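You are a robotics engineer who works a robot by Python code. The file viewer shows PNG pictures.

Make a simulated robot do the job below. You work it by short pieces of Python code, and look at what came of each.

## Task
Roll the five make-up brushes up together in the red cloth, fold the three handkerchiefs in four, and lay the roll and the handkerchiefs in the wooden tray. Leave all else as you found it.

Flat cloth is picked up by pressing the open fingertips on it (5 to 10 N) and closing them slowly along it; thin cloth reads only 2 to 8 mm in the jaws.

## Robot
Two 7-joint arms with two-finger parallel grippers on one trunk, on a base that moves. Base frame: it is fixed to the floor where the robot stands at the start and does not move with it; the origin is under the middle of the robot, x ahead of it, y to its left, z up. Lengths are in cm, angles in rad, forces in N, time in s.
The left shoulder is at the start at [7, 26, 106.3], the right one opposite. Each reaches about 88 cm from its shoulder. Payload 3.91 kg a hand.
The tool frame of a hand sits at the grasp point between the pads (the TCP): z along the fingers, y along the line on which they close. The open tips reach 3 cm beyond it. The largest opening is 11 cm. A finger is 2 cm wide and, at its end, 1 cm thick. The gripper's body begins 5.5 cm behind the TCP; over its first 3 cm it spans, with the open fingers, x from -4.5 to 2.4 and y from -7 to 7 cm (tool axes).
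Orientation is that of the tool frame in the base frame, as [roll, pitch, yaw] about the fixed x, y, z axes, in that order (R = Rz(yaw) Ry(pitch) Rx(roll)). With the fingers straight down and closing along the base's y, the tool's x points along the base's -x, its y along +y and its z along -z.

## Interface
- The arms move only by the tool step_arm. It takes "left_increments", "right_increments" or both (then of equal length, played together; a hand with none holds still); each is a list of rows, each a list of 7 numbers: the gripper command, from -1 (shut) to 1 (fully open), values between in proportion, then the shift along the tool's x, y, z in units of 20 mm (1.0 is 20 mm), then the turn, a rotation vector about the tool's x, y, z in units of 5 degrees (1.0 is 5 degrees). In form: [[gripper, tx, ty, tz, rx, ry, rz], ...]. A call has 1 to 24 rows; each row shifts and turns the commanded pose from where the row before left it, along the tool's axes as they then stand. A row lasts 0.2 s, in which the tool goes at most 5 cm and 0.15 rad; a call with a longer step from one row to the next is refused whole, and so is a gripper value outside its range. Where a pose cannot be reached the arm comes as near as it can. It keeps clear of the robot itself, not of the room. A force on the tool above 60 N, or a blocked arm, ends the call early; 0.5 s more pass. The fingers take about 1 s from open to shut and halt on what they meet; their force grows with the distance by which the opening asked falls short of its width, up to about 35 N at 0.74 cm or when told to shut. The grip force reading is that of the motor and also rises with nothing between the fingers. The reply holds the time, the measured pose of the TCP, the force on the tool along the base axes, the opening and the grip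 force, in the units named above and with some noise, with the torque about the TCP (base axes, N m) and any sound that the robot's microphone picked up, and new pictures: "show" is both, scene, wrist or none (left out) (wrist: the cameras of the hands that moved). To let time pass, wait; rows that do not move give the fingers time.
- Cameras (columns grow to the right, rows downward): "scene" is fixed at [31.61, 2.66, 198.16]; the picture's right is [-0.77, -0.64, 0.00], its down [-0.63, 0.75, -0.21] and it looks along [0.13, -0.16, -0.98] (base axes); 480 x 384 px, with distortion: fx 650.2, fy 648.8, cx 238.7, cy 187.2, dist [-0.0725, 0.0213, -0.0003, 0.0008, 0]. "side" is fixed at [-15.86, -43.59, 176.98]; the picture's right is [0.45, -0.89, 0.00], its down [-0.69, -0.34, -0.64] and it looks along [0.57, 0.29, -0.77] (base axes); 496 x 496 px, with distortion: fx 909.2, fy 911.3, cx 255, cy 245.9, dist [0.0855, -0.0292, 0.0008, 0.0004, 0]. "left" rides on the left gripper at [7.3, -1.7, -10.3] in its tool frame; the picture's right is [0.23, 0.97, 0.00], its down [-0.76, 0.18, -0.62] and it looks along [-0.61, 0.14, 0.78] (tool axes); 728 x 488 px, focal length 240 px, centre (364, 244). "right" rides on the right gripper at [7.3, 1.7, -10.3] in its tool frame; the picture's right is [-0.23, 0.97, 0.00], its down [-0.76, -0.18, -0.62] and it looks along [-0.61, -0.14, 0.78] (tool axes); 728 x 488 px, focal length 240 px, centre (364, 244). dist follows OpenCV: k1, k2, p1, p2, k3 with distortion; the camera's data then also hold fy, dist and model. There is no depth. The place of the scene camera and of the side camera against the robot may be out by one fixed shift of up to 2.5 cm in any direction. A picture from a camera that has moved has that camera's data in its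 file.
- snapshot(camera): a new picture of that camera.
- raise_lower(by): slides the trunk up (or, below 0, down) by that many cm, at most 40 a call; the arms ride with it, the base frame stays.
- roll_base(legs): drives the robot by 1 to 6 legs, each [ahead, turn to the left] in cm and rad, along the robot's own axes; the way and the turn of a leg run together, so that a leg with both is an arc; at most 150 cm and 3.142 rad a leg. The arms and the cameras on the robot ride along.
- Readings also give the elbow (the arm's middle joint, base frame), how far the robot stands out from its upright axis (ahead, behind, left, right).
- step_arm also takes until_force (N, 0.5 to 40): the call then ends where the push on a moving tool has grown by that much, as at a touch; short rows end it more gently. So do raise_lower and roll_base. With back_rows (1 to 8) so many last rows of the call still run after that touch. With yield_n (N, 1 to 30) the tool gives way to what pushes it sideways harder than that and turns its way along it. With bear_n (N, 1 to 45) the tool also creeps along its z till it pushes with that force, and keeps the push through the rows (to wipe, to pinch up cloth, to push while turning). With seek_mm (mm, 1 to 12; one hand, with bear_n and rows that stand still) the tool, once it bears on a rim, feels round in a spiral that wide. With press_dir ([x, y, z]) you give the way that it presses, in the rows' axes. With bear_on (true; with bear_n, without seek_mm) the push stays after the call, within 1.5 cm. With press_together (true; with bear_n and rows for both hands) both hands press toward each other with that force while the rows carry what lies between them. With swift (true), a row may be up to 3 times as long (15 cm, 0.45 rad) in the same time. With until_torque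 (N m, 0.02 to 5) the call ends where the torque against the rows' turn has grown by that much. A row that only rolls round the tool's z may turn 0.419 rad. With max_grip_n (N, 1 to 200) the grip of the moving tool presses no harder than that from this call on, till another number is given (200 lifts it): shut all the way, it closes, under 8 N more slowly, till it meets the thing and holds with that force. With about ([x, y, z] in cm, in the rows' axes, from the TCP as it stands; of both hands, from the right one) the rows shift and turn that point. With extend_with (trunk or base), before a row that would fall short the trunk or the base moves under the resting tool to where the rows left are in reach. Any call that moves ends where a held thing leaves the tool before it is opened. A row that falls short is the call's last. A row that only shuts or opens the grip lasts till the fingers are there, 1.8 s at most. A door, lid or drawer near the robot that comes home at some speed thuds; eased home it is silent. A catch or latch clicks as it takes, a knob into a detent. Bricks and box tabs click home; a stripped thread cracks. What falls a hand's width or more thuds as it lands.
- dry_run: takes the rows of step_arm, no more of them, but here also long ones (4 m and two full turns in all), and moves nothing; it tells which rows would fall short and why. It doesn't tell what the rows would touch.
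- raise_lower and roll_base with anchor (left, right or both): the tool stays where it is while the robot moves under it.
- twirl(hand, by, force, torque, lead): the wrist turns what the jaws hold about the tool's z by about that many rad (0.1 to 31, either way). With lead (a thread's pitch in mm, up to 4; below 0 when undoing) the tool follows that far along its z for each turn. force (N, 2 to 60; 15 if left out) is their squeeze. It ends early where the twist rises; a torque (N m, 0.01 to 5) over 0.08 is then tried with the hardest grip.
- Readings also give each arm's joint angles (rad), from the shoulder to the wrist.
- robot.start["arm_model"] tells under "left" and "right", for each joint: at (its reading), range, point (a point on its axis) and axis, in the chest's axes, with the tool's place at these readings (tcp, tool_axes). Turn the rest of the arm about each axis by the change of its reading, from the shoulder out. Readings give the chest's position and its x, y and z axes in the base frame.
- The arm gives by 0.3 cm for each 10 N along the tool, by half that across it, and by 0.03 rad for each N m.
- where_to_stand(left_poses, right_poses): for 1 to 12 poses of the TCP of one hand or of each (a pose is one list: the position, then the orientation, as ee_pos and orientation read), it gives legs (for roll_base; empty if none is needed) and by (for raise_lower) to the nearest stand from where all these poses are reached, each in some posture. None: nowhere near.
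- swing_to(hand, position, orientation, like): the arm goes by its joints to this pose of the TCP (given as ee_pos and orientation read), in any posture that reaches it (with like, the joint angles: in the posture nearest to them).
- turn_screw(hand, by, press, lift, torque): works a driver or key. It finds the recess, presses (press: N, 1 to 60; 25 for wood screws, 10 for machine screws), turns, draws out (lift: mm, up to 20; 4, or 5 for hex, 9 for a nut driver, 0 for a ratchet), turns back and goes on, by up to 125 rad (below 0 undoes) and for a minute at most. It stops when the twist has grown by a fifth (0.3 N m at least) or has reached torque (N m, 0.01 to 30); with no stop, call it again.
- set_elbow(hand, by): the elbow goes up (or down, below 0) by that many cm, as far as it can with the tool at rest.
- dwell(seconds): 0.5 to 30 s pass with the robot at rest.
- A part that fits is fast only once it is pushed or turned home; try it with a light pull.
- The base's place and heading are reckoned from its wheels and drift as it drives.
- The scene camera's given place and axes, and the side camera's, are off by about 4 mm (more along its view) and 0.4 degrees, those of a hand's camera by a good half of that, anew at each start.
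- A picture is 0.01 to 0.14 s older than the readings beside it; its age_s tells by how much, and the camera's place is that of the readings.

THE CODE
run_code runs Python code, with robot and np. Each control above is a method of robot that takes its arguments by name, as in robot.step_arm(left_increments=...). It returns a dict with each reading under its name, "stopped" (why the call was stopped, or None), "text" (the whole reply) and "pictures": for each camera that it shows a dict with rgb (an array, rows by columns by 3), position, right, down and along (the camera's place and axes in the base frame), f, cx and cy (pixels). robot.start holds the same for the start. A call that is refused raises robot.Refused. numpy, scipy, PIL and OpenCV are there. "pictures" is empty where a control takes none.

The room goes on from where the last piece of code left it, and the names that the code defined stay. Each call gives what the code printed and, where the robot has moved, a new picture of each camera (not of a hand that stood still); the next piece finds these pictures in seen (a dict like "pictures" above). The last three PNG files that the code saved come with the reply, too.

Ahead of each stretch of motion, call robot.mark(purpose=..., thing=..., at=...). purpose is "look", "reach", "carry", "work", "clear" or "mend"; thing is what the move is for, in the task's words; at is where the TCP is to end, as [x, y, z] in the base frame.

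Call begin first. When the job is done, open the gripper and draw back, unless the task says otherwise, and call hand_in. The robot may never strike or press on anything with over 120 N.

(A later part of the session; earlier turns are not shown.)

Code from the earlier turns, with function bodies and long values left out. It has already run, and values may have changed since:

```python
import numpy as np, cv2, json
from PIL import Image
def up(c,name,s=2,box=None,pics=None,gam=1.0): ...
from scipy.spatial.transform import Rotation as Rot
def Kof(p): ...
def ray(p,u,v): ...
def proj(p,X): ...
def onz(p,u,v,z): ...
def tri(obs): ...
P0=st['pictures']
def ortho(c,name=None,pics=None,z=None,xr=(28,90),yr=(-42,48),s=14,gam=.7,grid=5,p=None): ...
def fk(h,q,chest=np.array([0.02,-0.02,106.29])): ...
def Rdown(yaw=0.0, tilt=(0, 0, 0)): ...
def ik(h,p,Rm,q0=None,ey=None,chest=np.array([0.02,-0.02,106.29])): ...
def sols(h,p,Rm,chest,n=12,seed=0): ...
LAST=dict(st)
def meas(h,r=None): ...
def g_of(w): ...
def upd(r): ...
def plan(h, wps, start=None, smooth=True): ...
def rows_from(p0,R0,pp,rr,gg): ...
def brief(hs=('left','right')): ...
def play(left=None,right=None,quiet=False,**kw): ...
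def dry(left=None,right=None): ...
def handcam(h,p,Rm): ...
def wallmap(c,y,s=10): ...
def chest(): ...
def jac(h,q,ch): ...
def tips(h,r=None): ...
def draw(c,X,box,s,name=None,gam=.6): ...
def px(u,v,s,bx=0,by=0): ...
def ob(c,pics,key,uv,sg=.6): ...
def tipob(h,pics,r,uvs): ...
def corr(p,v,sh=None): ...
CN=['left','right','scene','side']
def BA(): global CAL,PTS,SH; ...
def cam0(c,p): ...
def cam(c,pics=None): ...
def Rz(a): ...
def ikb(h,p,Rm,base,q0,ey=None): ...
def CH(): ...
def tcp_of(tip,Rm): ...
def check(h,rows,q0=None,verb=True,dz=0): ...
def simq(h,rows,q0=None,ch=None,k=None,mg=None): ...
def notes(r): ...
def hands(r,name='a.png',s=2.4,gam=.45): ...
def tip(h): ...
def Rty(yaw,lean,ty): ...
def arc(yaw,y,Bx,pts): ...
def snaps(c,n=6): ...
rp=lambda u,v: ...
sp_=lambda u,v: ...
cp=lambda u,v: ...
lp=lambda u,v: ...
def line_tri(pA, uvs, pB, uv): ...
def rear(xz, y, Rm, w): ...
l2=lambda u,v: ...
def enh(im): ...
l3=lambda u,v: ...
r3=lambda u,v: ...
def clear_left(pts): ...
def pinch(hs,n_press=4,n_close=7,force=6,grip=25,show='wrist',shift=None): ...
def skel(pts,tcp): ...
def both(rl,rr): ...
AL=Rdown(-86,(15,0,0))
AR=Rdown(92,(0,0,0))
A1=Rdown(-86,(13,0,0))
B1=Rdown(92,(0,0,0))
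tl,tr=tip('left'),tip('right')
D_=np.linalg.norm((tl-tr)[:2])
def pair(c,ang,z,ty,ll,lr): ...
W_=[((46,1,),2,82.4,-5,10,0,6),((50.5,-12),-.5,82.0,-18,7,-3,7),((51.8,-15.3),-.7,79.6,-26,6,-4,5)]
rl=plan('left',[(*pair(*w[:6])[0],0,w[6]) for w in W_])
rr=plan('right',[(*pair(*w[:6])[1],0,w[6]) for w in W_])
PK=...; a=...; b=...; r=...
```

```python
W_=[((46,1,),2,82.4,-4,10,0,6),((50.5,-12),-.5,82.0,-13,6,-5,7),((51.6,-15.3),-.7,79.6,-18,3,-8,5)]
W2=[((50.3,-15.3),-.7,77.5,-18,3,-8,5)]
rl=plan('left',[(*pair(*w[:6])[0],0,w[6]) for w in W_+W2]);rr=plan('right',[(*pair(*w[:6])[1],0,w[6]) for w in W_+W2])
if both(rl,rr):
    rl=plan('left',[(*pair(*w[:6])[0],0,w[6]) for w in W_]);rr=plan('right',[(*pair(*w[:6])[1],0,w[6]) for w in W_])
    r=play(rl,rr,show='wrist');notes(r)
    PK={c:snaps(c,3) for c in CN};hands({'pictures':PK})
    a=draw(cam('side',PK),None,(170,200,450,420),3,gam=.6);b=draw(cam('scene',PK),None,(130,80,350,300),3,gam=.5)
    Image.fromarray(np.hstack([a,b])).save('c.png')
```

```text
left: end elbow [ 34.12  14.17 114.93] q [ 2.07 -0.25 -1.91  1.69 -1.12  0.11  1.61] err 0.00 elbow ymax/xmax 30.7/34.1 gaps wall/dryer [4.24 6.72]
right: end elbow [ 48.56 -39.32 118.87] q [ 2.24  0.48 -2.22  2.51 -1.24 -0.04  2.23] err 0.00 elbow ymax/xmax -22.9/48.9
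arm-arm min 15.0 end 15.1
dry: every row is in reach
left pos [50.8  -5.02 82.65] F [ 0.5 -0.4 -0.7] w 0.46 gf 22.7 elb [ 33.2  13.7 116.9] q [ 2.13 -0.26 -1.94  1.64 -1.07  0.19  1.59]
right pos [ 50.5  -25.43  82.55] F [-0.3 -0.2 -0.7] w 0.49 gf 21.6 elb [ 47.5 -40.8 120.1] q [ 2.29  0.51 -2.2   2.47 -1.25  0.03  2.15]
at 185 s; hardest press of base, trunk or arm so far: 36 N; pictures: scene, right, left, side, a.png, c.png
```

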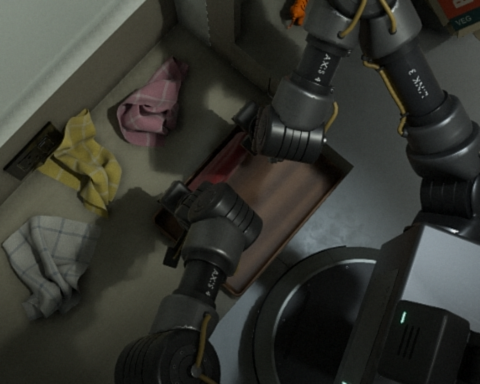

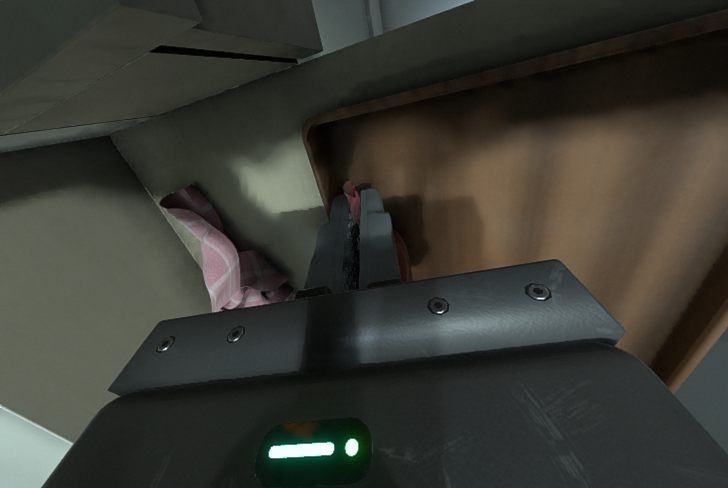

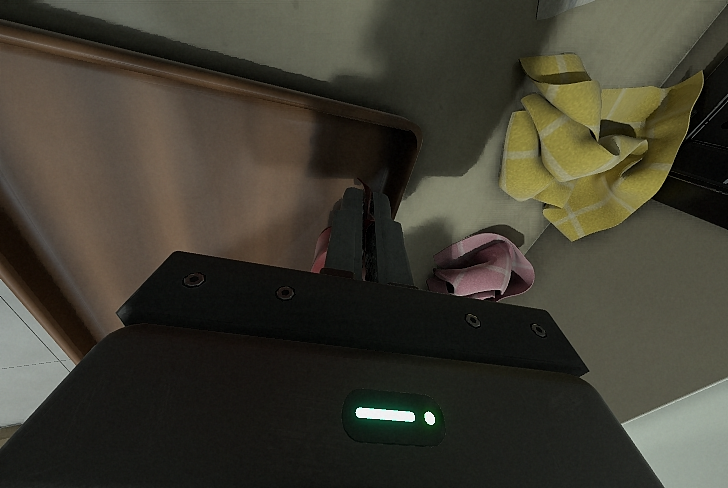

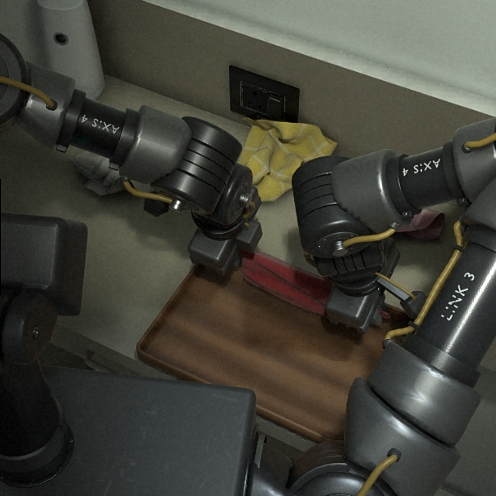

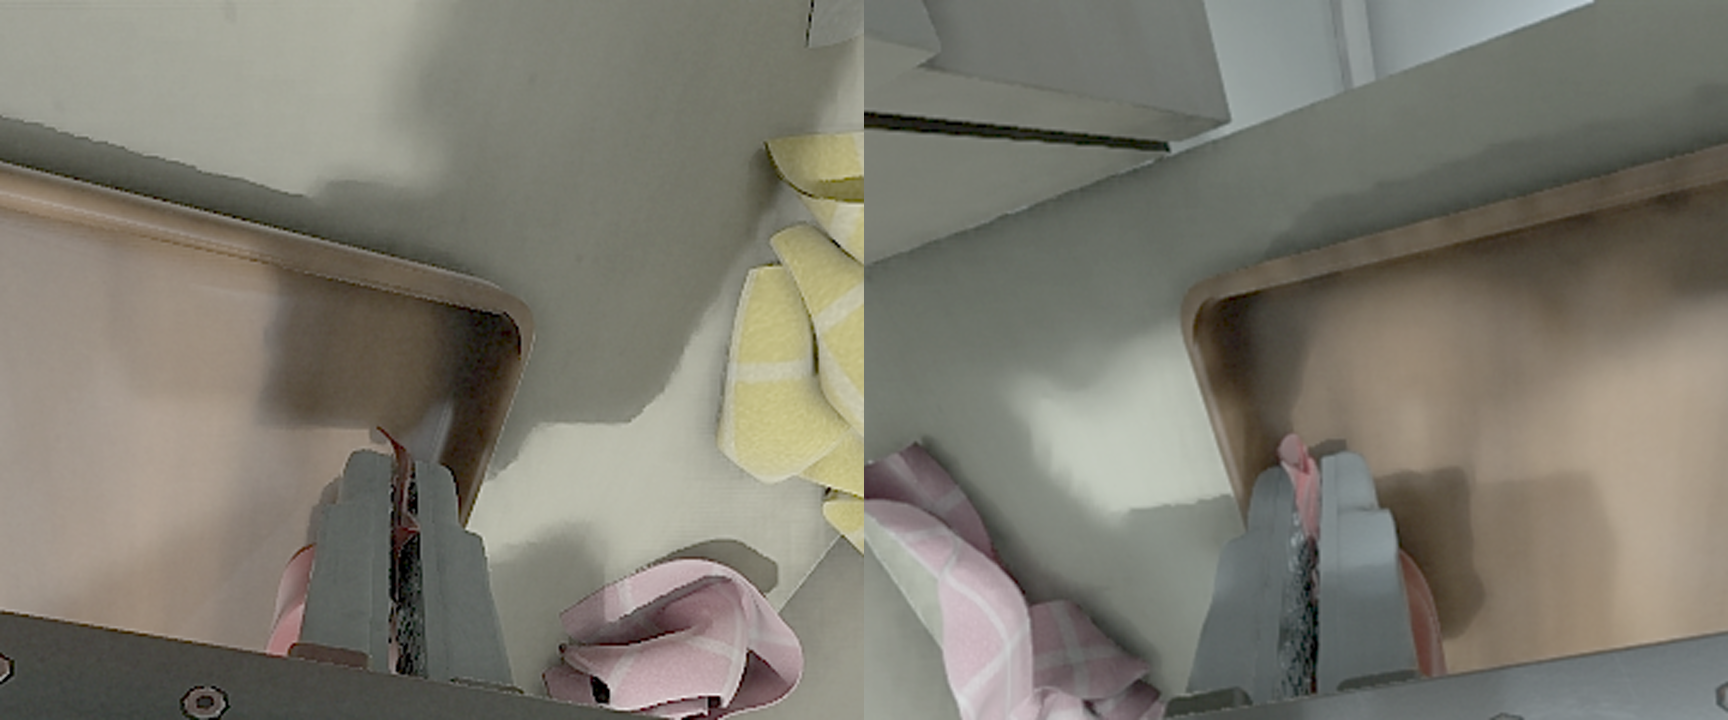

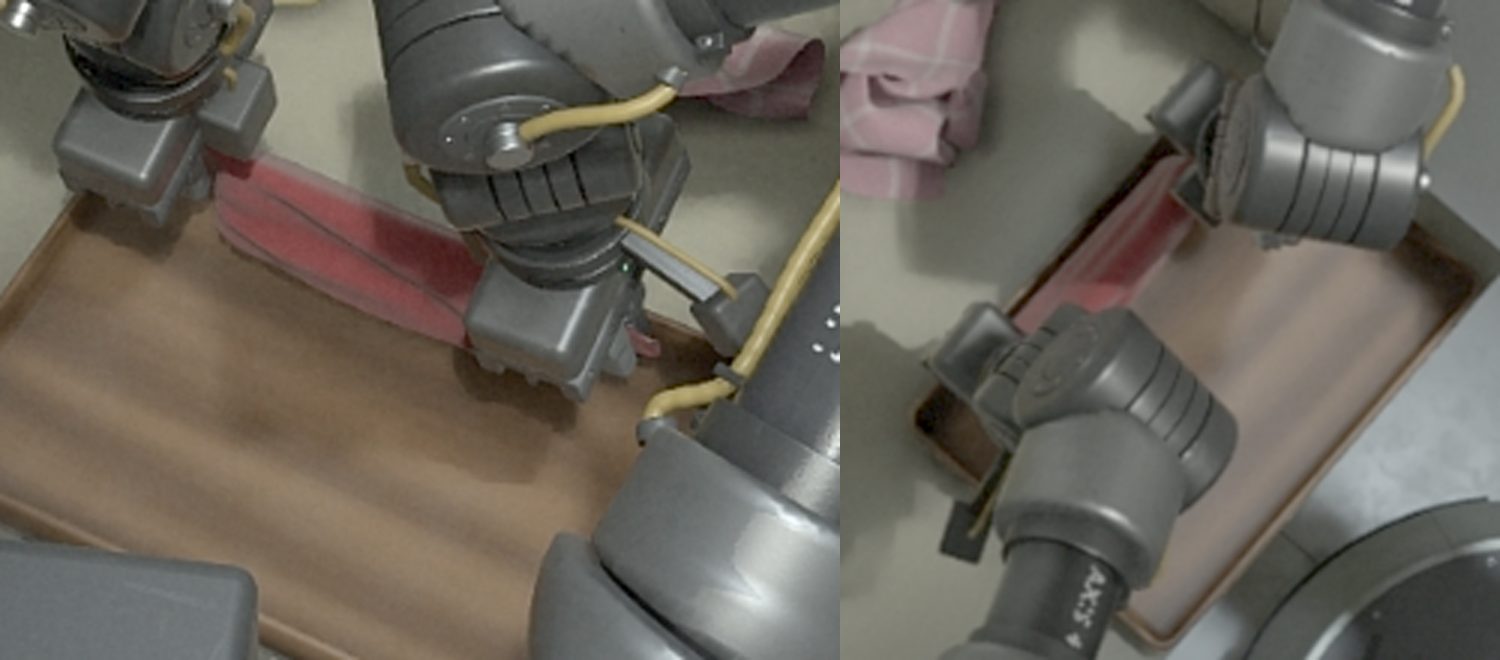

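```python
s0=enh(draw(cam('side',PK),None,(230,235,340,325),8,gam=.6))
W2=[((50.4,-15.3),-.7,77.45,-18,3,-8,6)]
rl=plan('left',[(*pair(*w[:6])[0],0,w[6]) for w in W2]);rr=plan('right',[(*pair(*w[:6])[1],0,w[6]) for w in W2])
r=play(rl,rr,until_force=5);notes(r)
robot.mark(purpose='clear',thing='the roll',at=[50,-26,87])
pl,Rl=meas('left');pr,Rr=meas('right')
rl=plan('left',[(pl+[0,0,.2],None,1.6,4),(pl+[0,.5,1.5],None,2.6,3),(pl+[0,2.5,7],Rty(-90,3,-5),3,5)])
rr=plan('right',[(pr+[0,0,.2],None,1.6,4),(pr+[0,-.4,1.5],None,2.6,3),(pr+[-.5,-.2,7],Rty(90,-3,-5),3,5)])
if both(rl,rr):
    r=play(rl,rr,show='wrist');notes(r)
    PK={c:snaps(c,5) for c in CN};hands({'pictures':PK})
    a=draw(cam('side',PK),None,(190,220,420,380),4,gam=.6);b=draw(cam('scene',PK),None,(140,90,300,250),4,gam=.5)
    Image.fromarray(np.hstack([a,b])).save('c.png');Image.fromarray(s0).save('b.png')
```

```text
left pos [49.62 -4.96 80.42] F [ 0.5 -0.2  0.8] w 0.46 gf 22.2 elb [ 33.8  13.7 115.7] q [ 2.09 -0.26 -1.95  1.69 -1.07  0.13  1.62]
right pos [ 49.35 -25.24  80.34] F [ 0.6 -0.2  1.6] w 0.49 gf 22.0 elb [ 48.7 -39.3 118.7] q [ 2.23  0.48 -2.21  2.51 -1.24 -0.04  2.23]
left: end elbow [ 32.37  15.18 118.34] q [ 2.16 -0.21 -1.88  1.49 -1.21  0.51  1.38] err 0.00 elbow ymax/xmax 15.6/34.0 gaps wall/dryer [19.26 10.41]
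right: end elbow [ 44.47 -46.98 121.36] q [ 2.42  0.66 -2.16  2.36 -1.19  0.38  1.91] err 0.00 elbow ymax/xmax -39.3/48.7
arm-arm min 15.0 end 20.5
dry: every row is in reach
left pos [49.59 -2.55 87.49] F [ 0.4  0.4 -0.1] w 2.87 gf 0.2 elb [ 31.9  14.9 119.1] q [ 2.19 -0.21 -1.92  1.51 -1.16  0.53  1.41]
right pos [ 48.8  -25.54  87.33] F [ 0.3 -0.8 -0.3] w 2.9 gf 0.0 elb [ 43.8 -47.  122.2] q [ 2.46  0.65 -2.22  2.37 -1.14  0.38  1.9 ]
at 190 s; hardest press of base, trunk or arm so far: 36 N; pictures: scene, right, left, side, a.png, c.png, b.png
```

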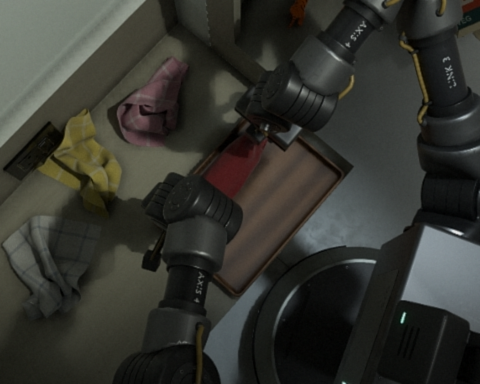

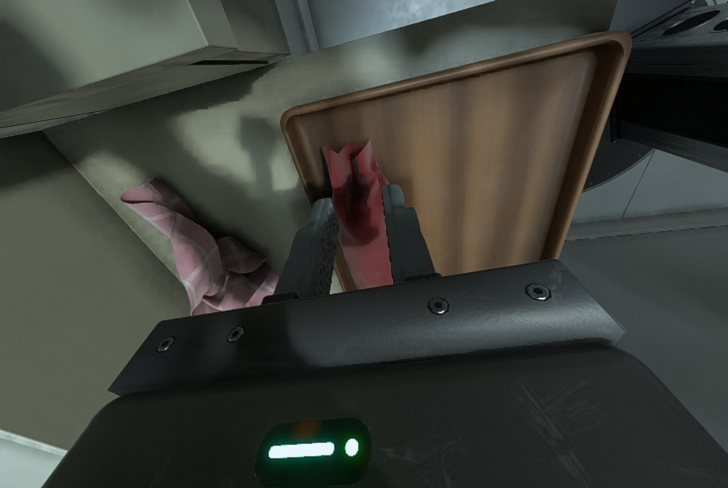

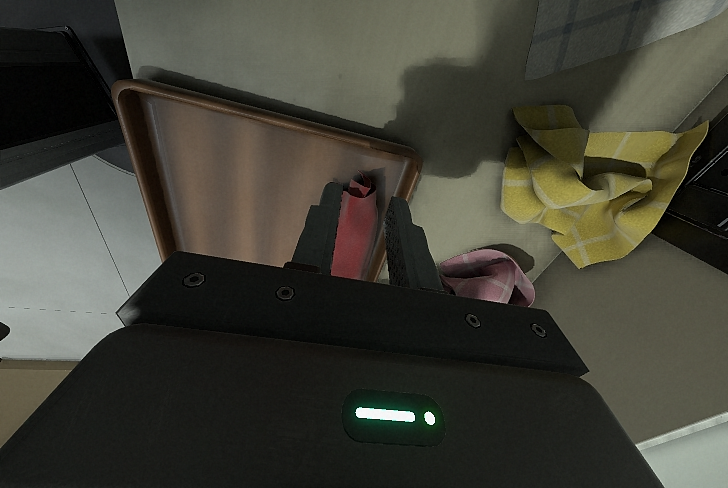

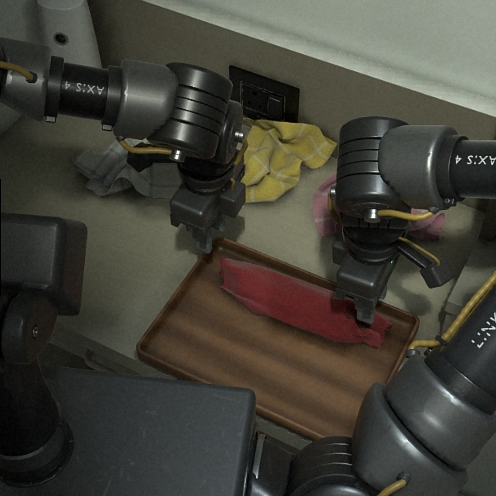

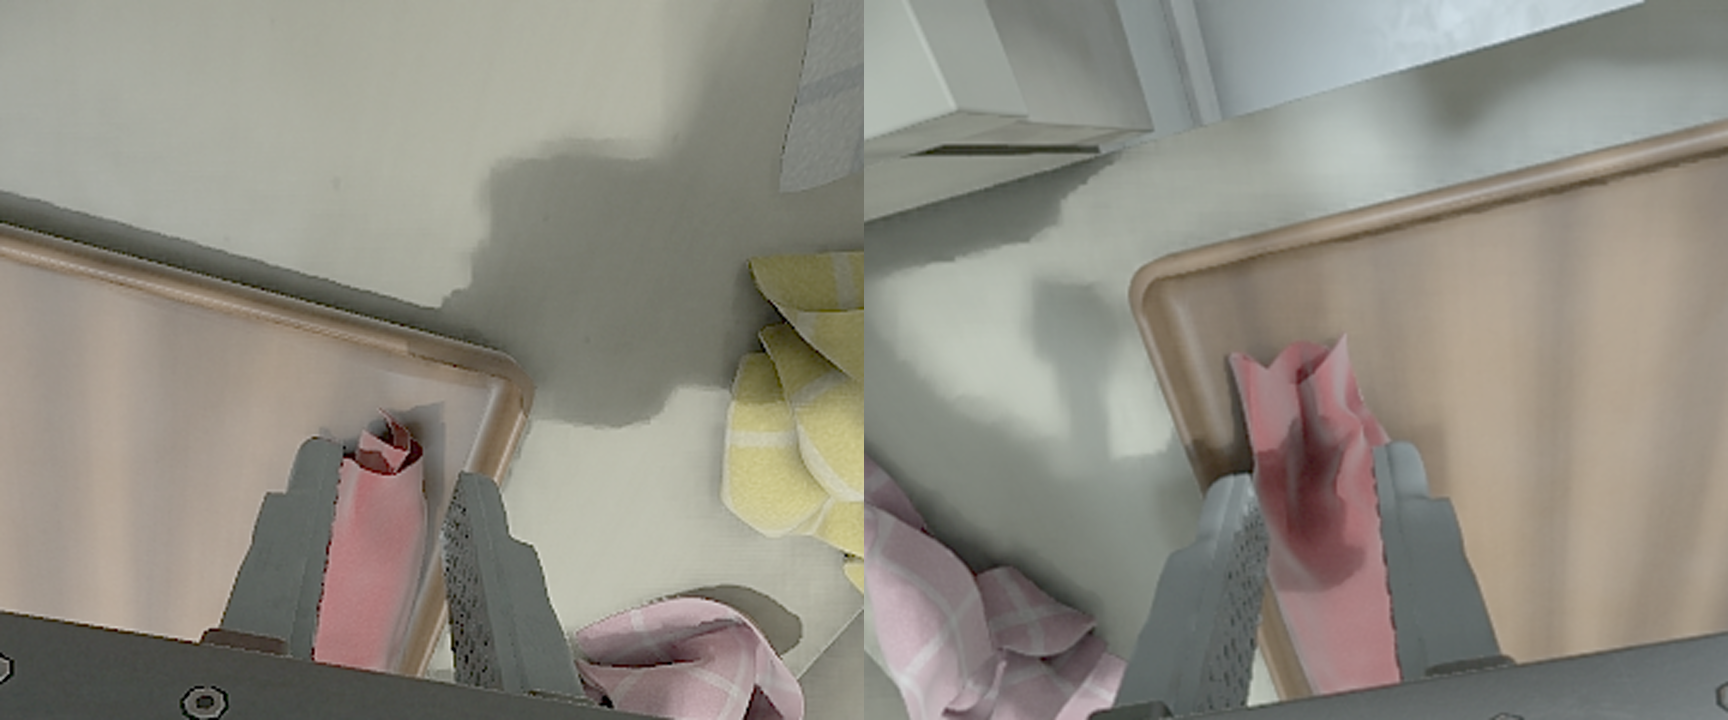

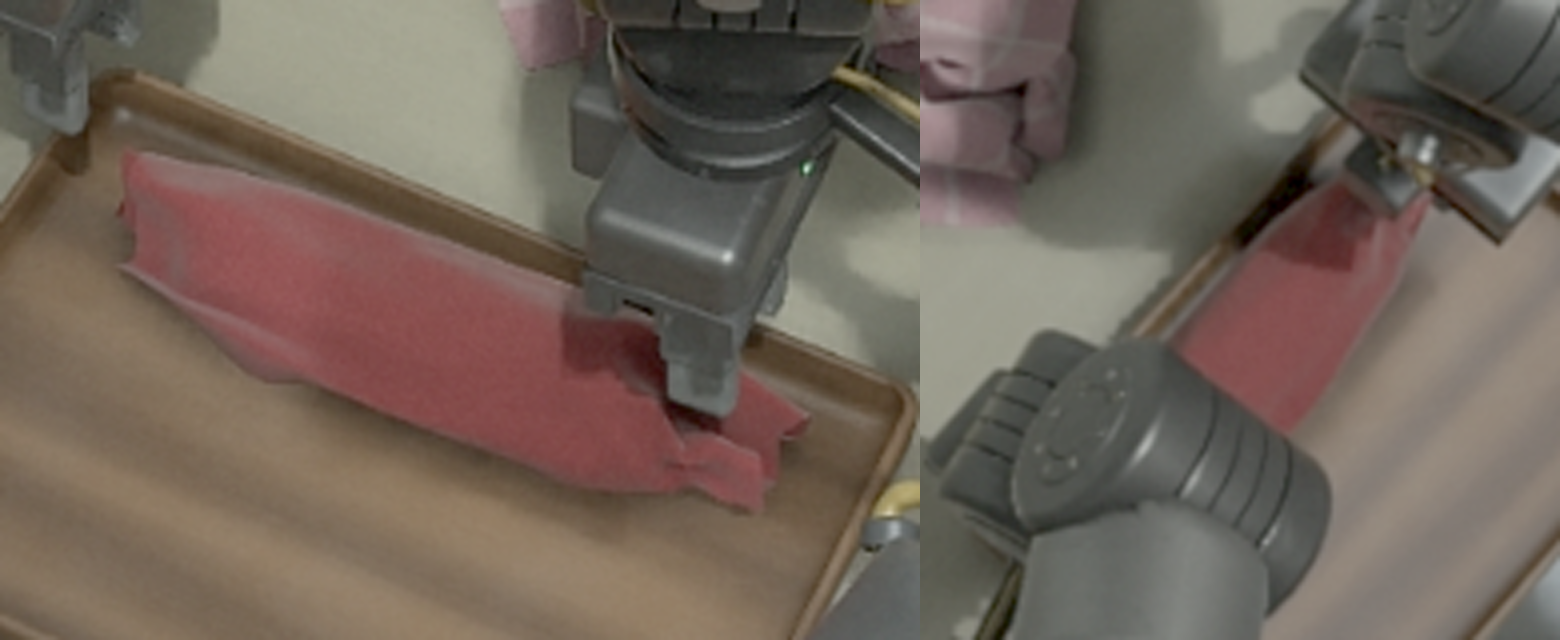

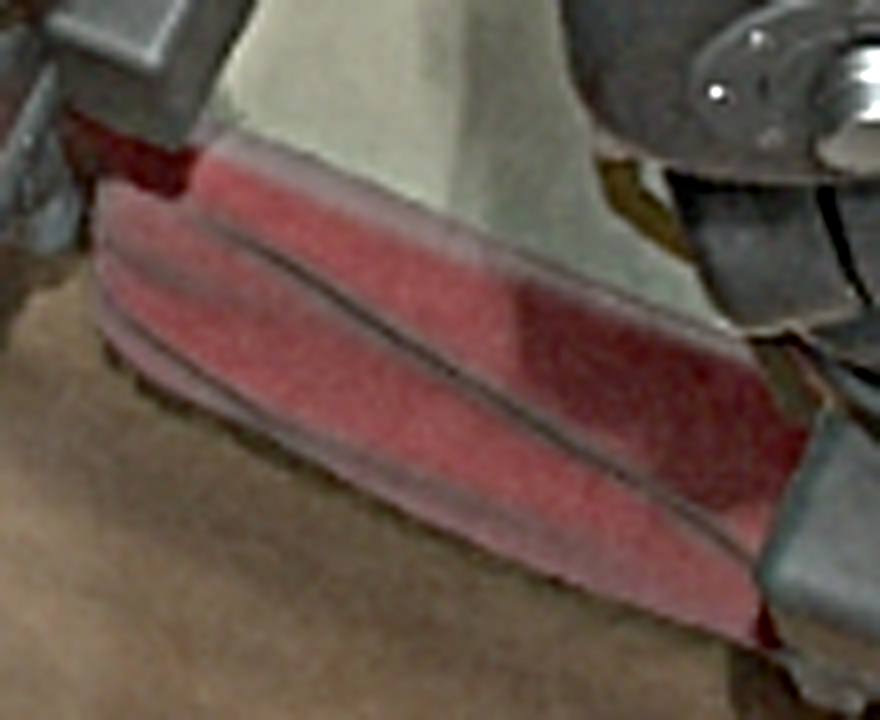

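```python
AL=Rdown(-90,(2,-5,0));AR=Rdown(95,(3,0,0))
rl=plan('left',[([56,19,87.5],AL,3,11)])
rr=plan('right',[([53,-14,89],Rdown(92),3,5),([60,3,86.5],AR,3,8)])
if both(rl,rr):
    robot.mark(purpose='reach',thing='near corners of the white handkerchief',at=[62.5,7.5,79.3])
    r=play(rl,rr,show='wrist');notes(r)
    PW={c:snaps(c,5) for c in CN}
    draw(cam('left',PW),None,(310,20,590,280),5,'a.png',gam=.45)
    draw(cam('right',PW),None,(200,110,480,300),5,'b.png',gam=.5)
    a=draw(cam('side',PW),None,(60,100,230,220),5,gam=.5);b=draw(cam('scene',PW),None,(0,200,120,320),5,gam=.5)
    Image.fromarray(np.hstack([a,b])).save('c.png')
```

```text
left: end elbow [ 30.51  26.62 117.98] q [ 2.15  0.09 -2.2   1.35 -1.11  0.59  0.91] err 0.00 elbow ymax/xmax 26.6/31.9 gaps wall/dryer [8.28 3.09]
right: end elbow [ 46.93 -19.96 117.15] q [ 2.12 -0.02 -2.2   1.28 -1.04  0.71  1.58] err 0.00 elbow ymax/xmax -20.0/47.4
arm-arm min 15.0 end 15.0
dry: every row is in reach
left pos [55.99 19.02 87.52] F [-0.1  0.1 -0.1] w 2.87 gf 0.1 elb [ 30.4  26.4 118.4] q [ 2.16  0.08 -2.22  1.36 -1.08  0.6   0.93]
right pos [60.06  3.01 86.36] F [ 0.4 -0.3 -0.3] w 2.9 gf 0.2 elb [ 46.7 -19.7 117.3] q [ 2.13 -0.03 -2.23  1.28 -1.02  0.72  1.59]
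at 193 s; hardest press of base, trunk or arm so far: 36 N; pictures: scene, right, left, side, a.png, b.png, c.png
```

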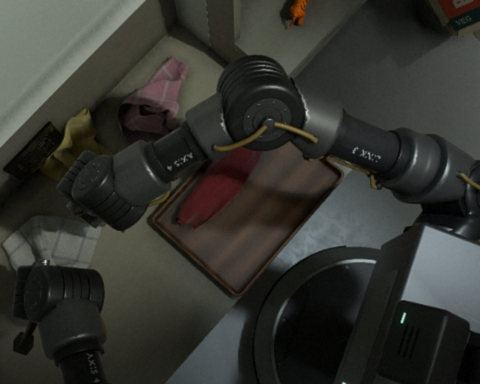

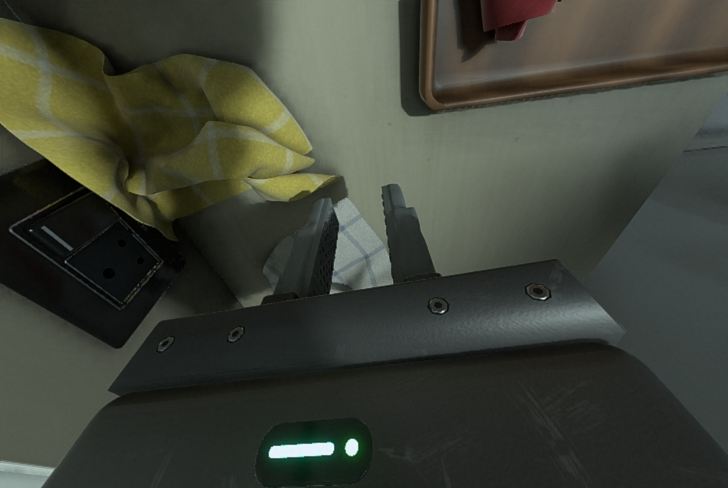

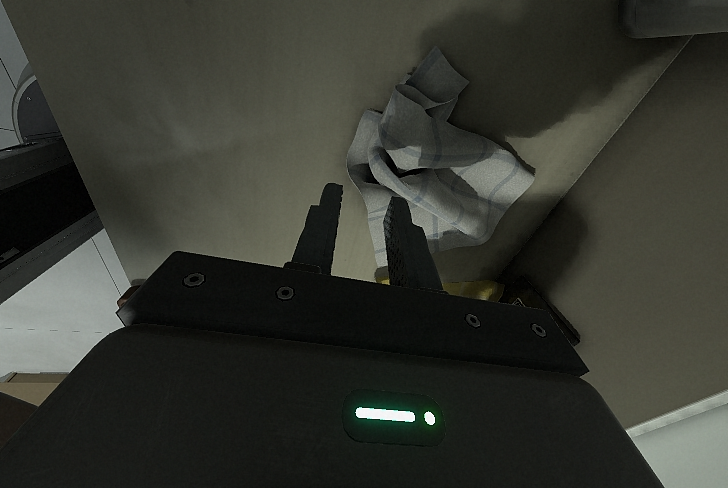

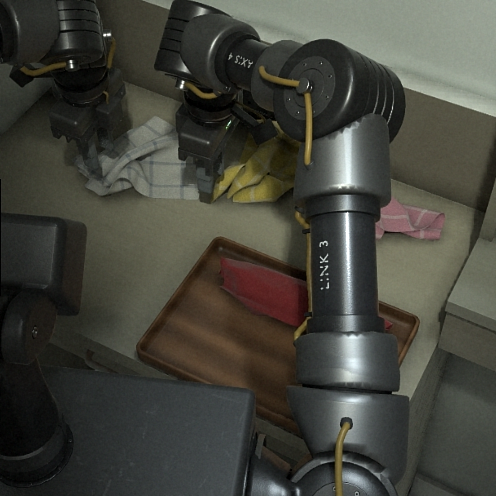

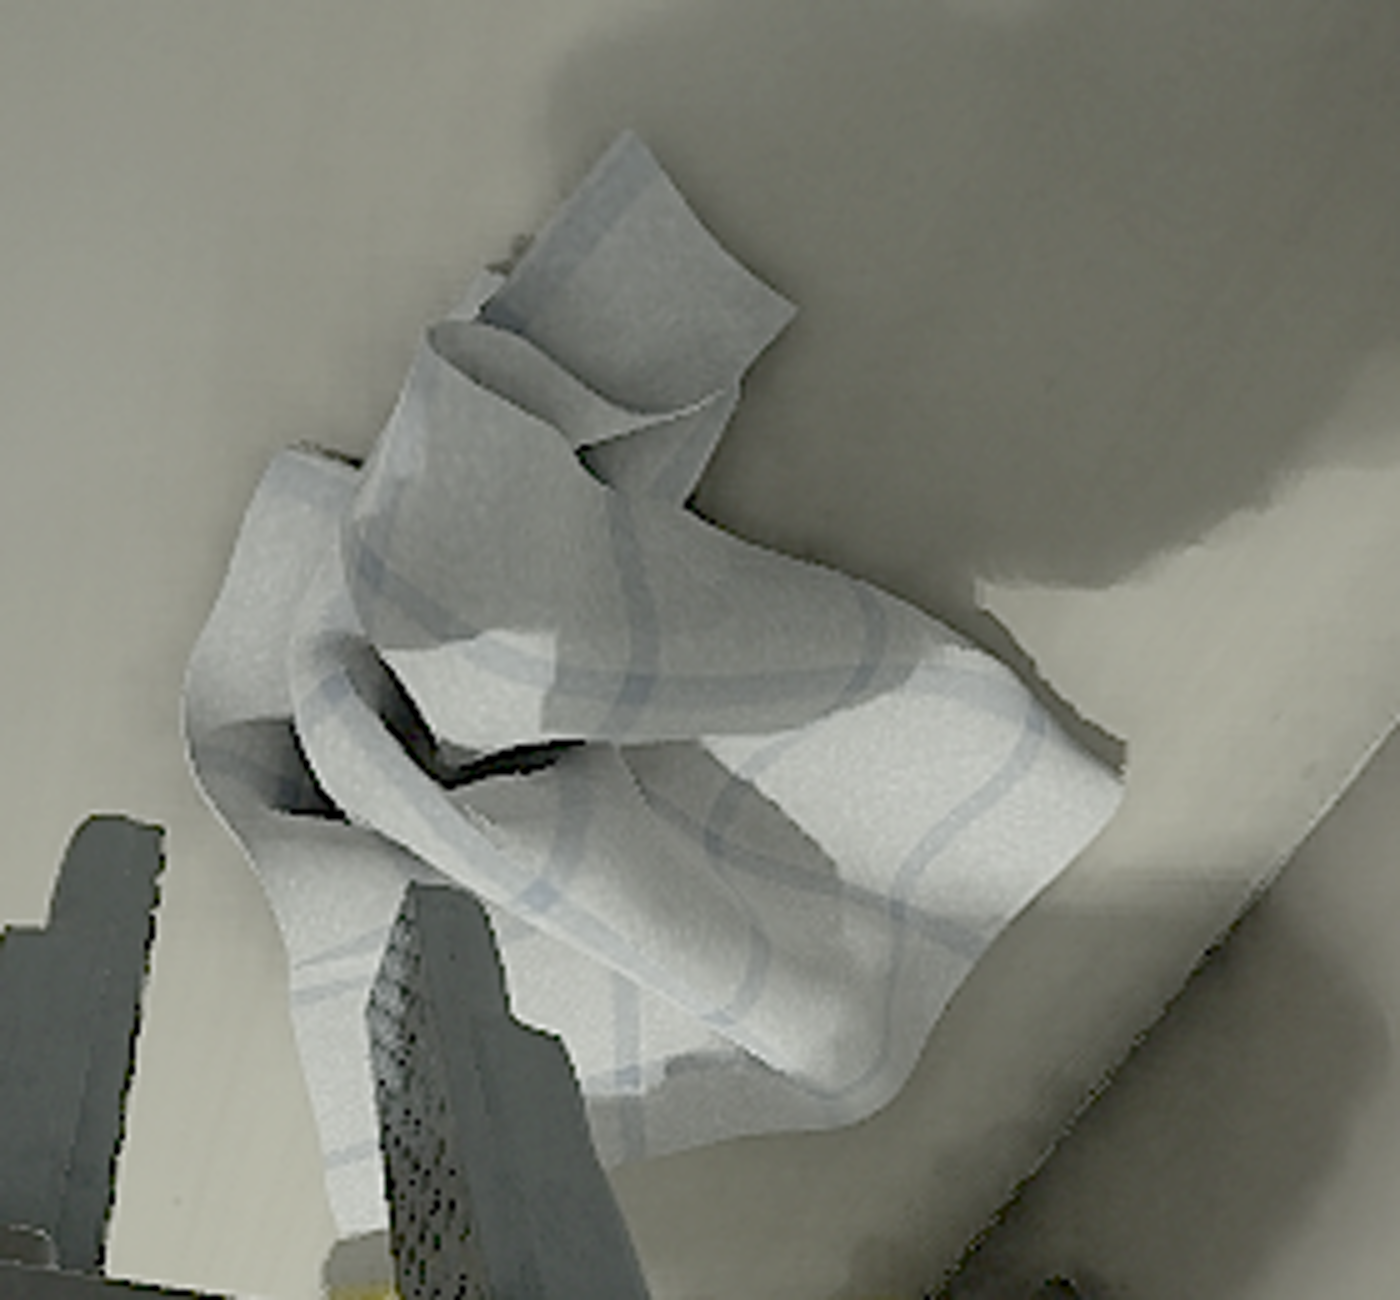

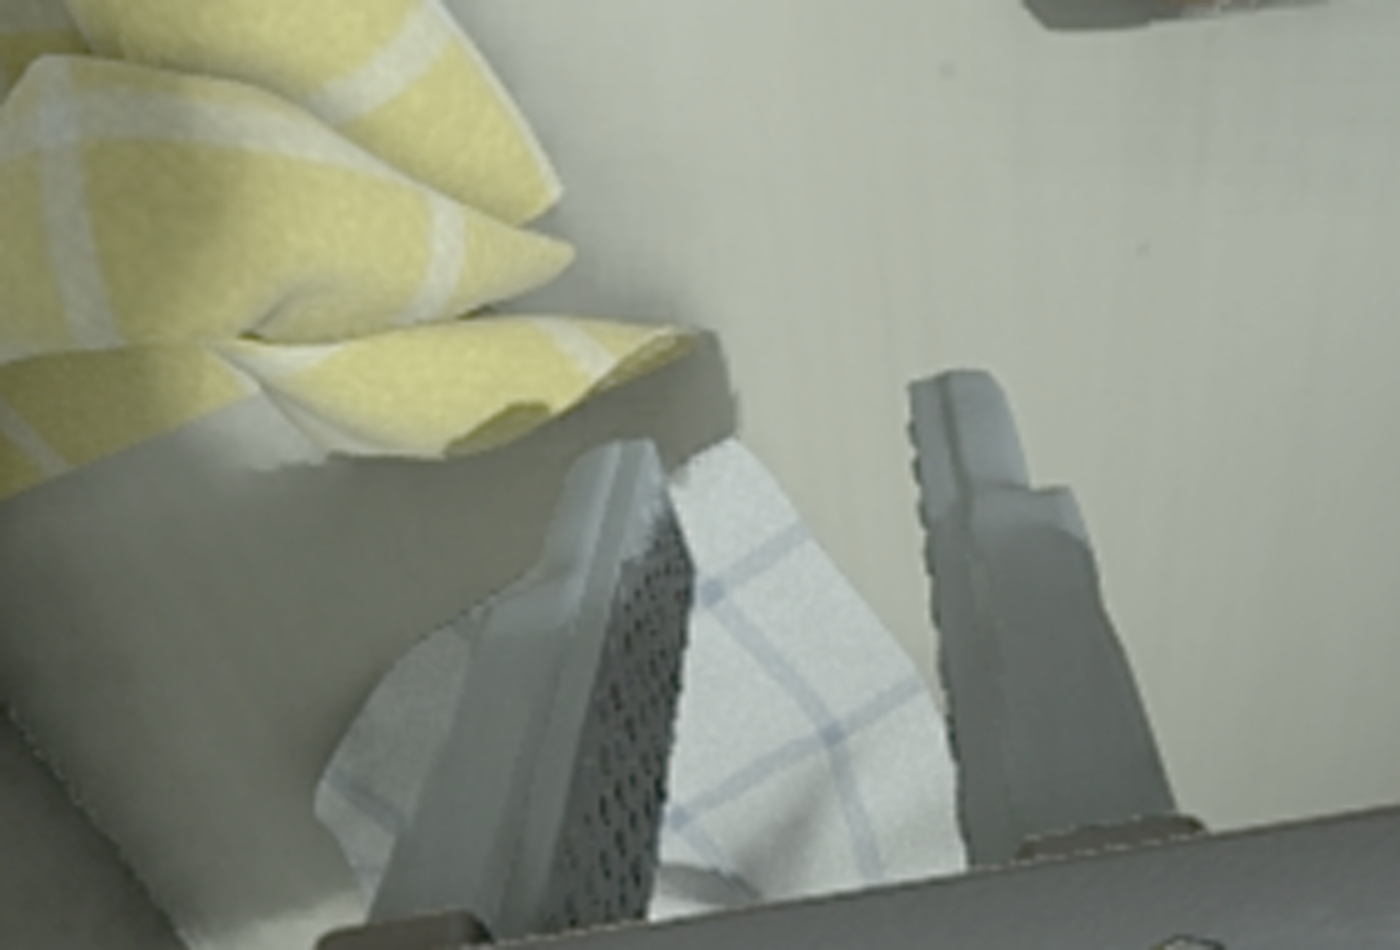

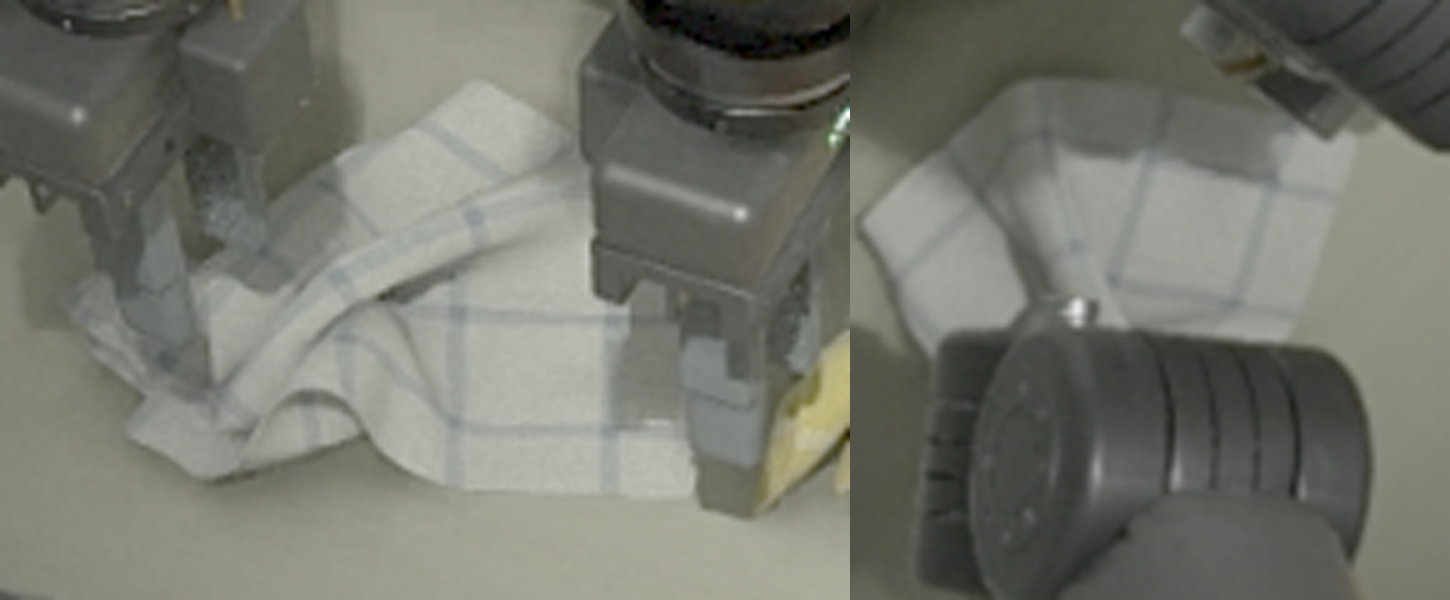

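```python
Rw=cam('right',PW);rw=lambda u,v:px(u,v,5,200,110)
A_=onz(Rw,*rw(735,438),76.2);e1=onz(Rw,*rw(805,528),76.2);e2=onz(Rw,*rw(920,682),76.2);f1=onz(Rw,*rw(675,488),76.2)
print(A_,e1,e2,f1,np.linalg.norm(e1-A_),np.linalg.norm(e2-e1))
def corner_pinch(h,A,e,inw,w=2.8,along=1.2,cover=0.45,lean=0,z=76.8):
    # A corner, e unit vector along the edge to be held, inw unit vector into the cloth
    c=A+e*along+inw*(cover+w/2);c[2]=z
    ang=np.degrees(np.arctan2(inw[1],inw[0]));ang=(ang+90)%180-90
    yaw=(90 if h=='right' else -90)+ang
    Rm=Rot.from_rotvec(np.radians(lean)*np.array([np.cos(np.radians(ang)),np.sin(np.radians(ang)),0])).as_matrix()@Rdown(yaw)
    return tcp_of(c,Rm),Rm
e=(e2-A_);e[2]=0;e/=np.linalg.norm(e);inw=np.array([e[1],-e[0],0])
pA,RA_=corner_pinch('right',A_,e,inw,w=2.9);print(pA,e,inw)
rr=plan('right',[(pA+[-.3,-.3,2.5],RA_,None,4),(pA,RA_,None,3)])
rl=plan('left',[([52,22,92],Rdown(-90,(5,0,0)),None,6)])
both(None,rr)
```

```text
[61.94  6.57 76.2 ] [60.97  8.77 76.2 ] [59.11 13.19 76.2 ] [63.3   7.48 76.2 ] 2.3997686781441145 4.796921479867945
[63.22  8.42 79.8 ] [-0.39  0.92  0.  ] [0.92 0.39 0.  ]
right: end elbow [ 45.02 -10.58 108.61] q [ 1.91 -0.29 -2.42  0.78 -1.06  0.88  1.1 ] err 0.00 elbow ymax/xmax -10.6/46.4
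arm-arm min 10.0 end 10.0
dry: every row is in reach
at 193 s; hardest press of base, trunk or arm so far: 36 N; pictures: scene, side
```

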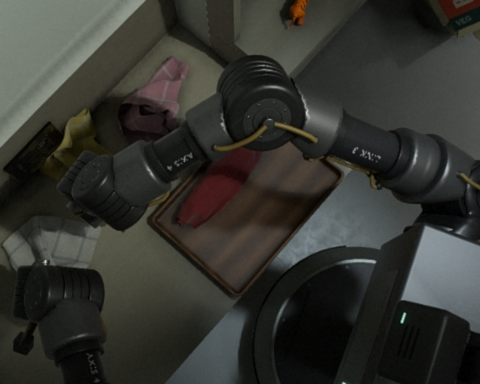

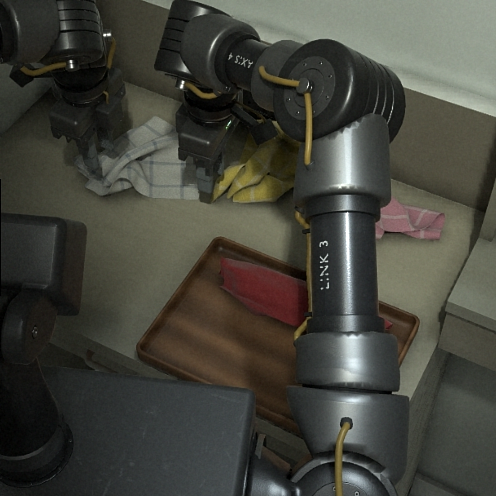

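```python
brief()
```

```text
left pos [55.99 19.02 87.52] F [-0.1  0.1 -0.1] w 2.87 gf 0.1 elb [ 30.4  26.4 118.4] q [ 2.16  0.08 -2.22  1.36 -1.08  0.6   0.93]
right pos [60.06  3.01 86.36] F [ 0.4 -0.3 -0.3] w 2.9 gf 0.2 elb [ 46.7 -19.7 117.3] q [ 2.13 -0.03 -2.23  1.28 -1.02  0.72  1.59]
at 193 s; hardest press of base, trunk or arm so far: 36 N; pictures: none, as the robot has not moved
```

```python
PW={c:snaps(c,6) for c in ('scene','side','left','right')}
a=draw(cam('left',PW),None,(0,0,728,488),1.6,gam=.55); b=draw(cam('right',PW),None,(0,0,728,488),1.6,gam=.55)
Image.fromarray(np.vstack([a,b])).save('a.png')
a=draw(cam('scene',PW),None,(0,0,480,384),2.2,gam=.7); b=draw(cam('side',PW),None,(0,0,496,496),384*2.2/496,gam=.7)
h=min(a.shape[0],b.shape[0]);Image.fromarray(np.hstack([a[:h],b[:h]])).save('b.png')
ortho('scene','c.png',P0,z=77,s=14)
```

```text
at 193 s; hardest press of base, trunk or arm so far: 36 N; pictures: a.png, b.png, c.png
```

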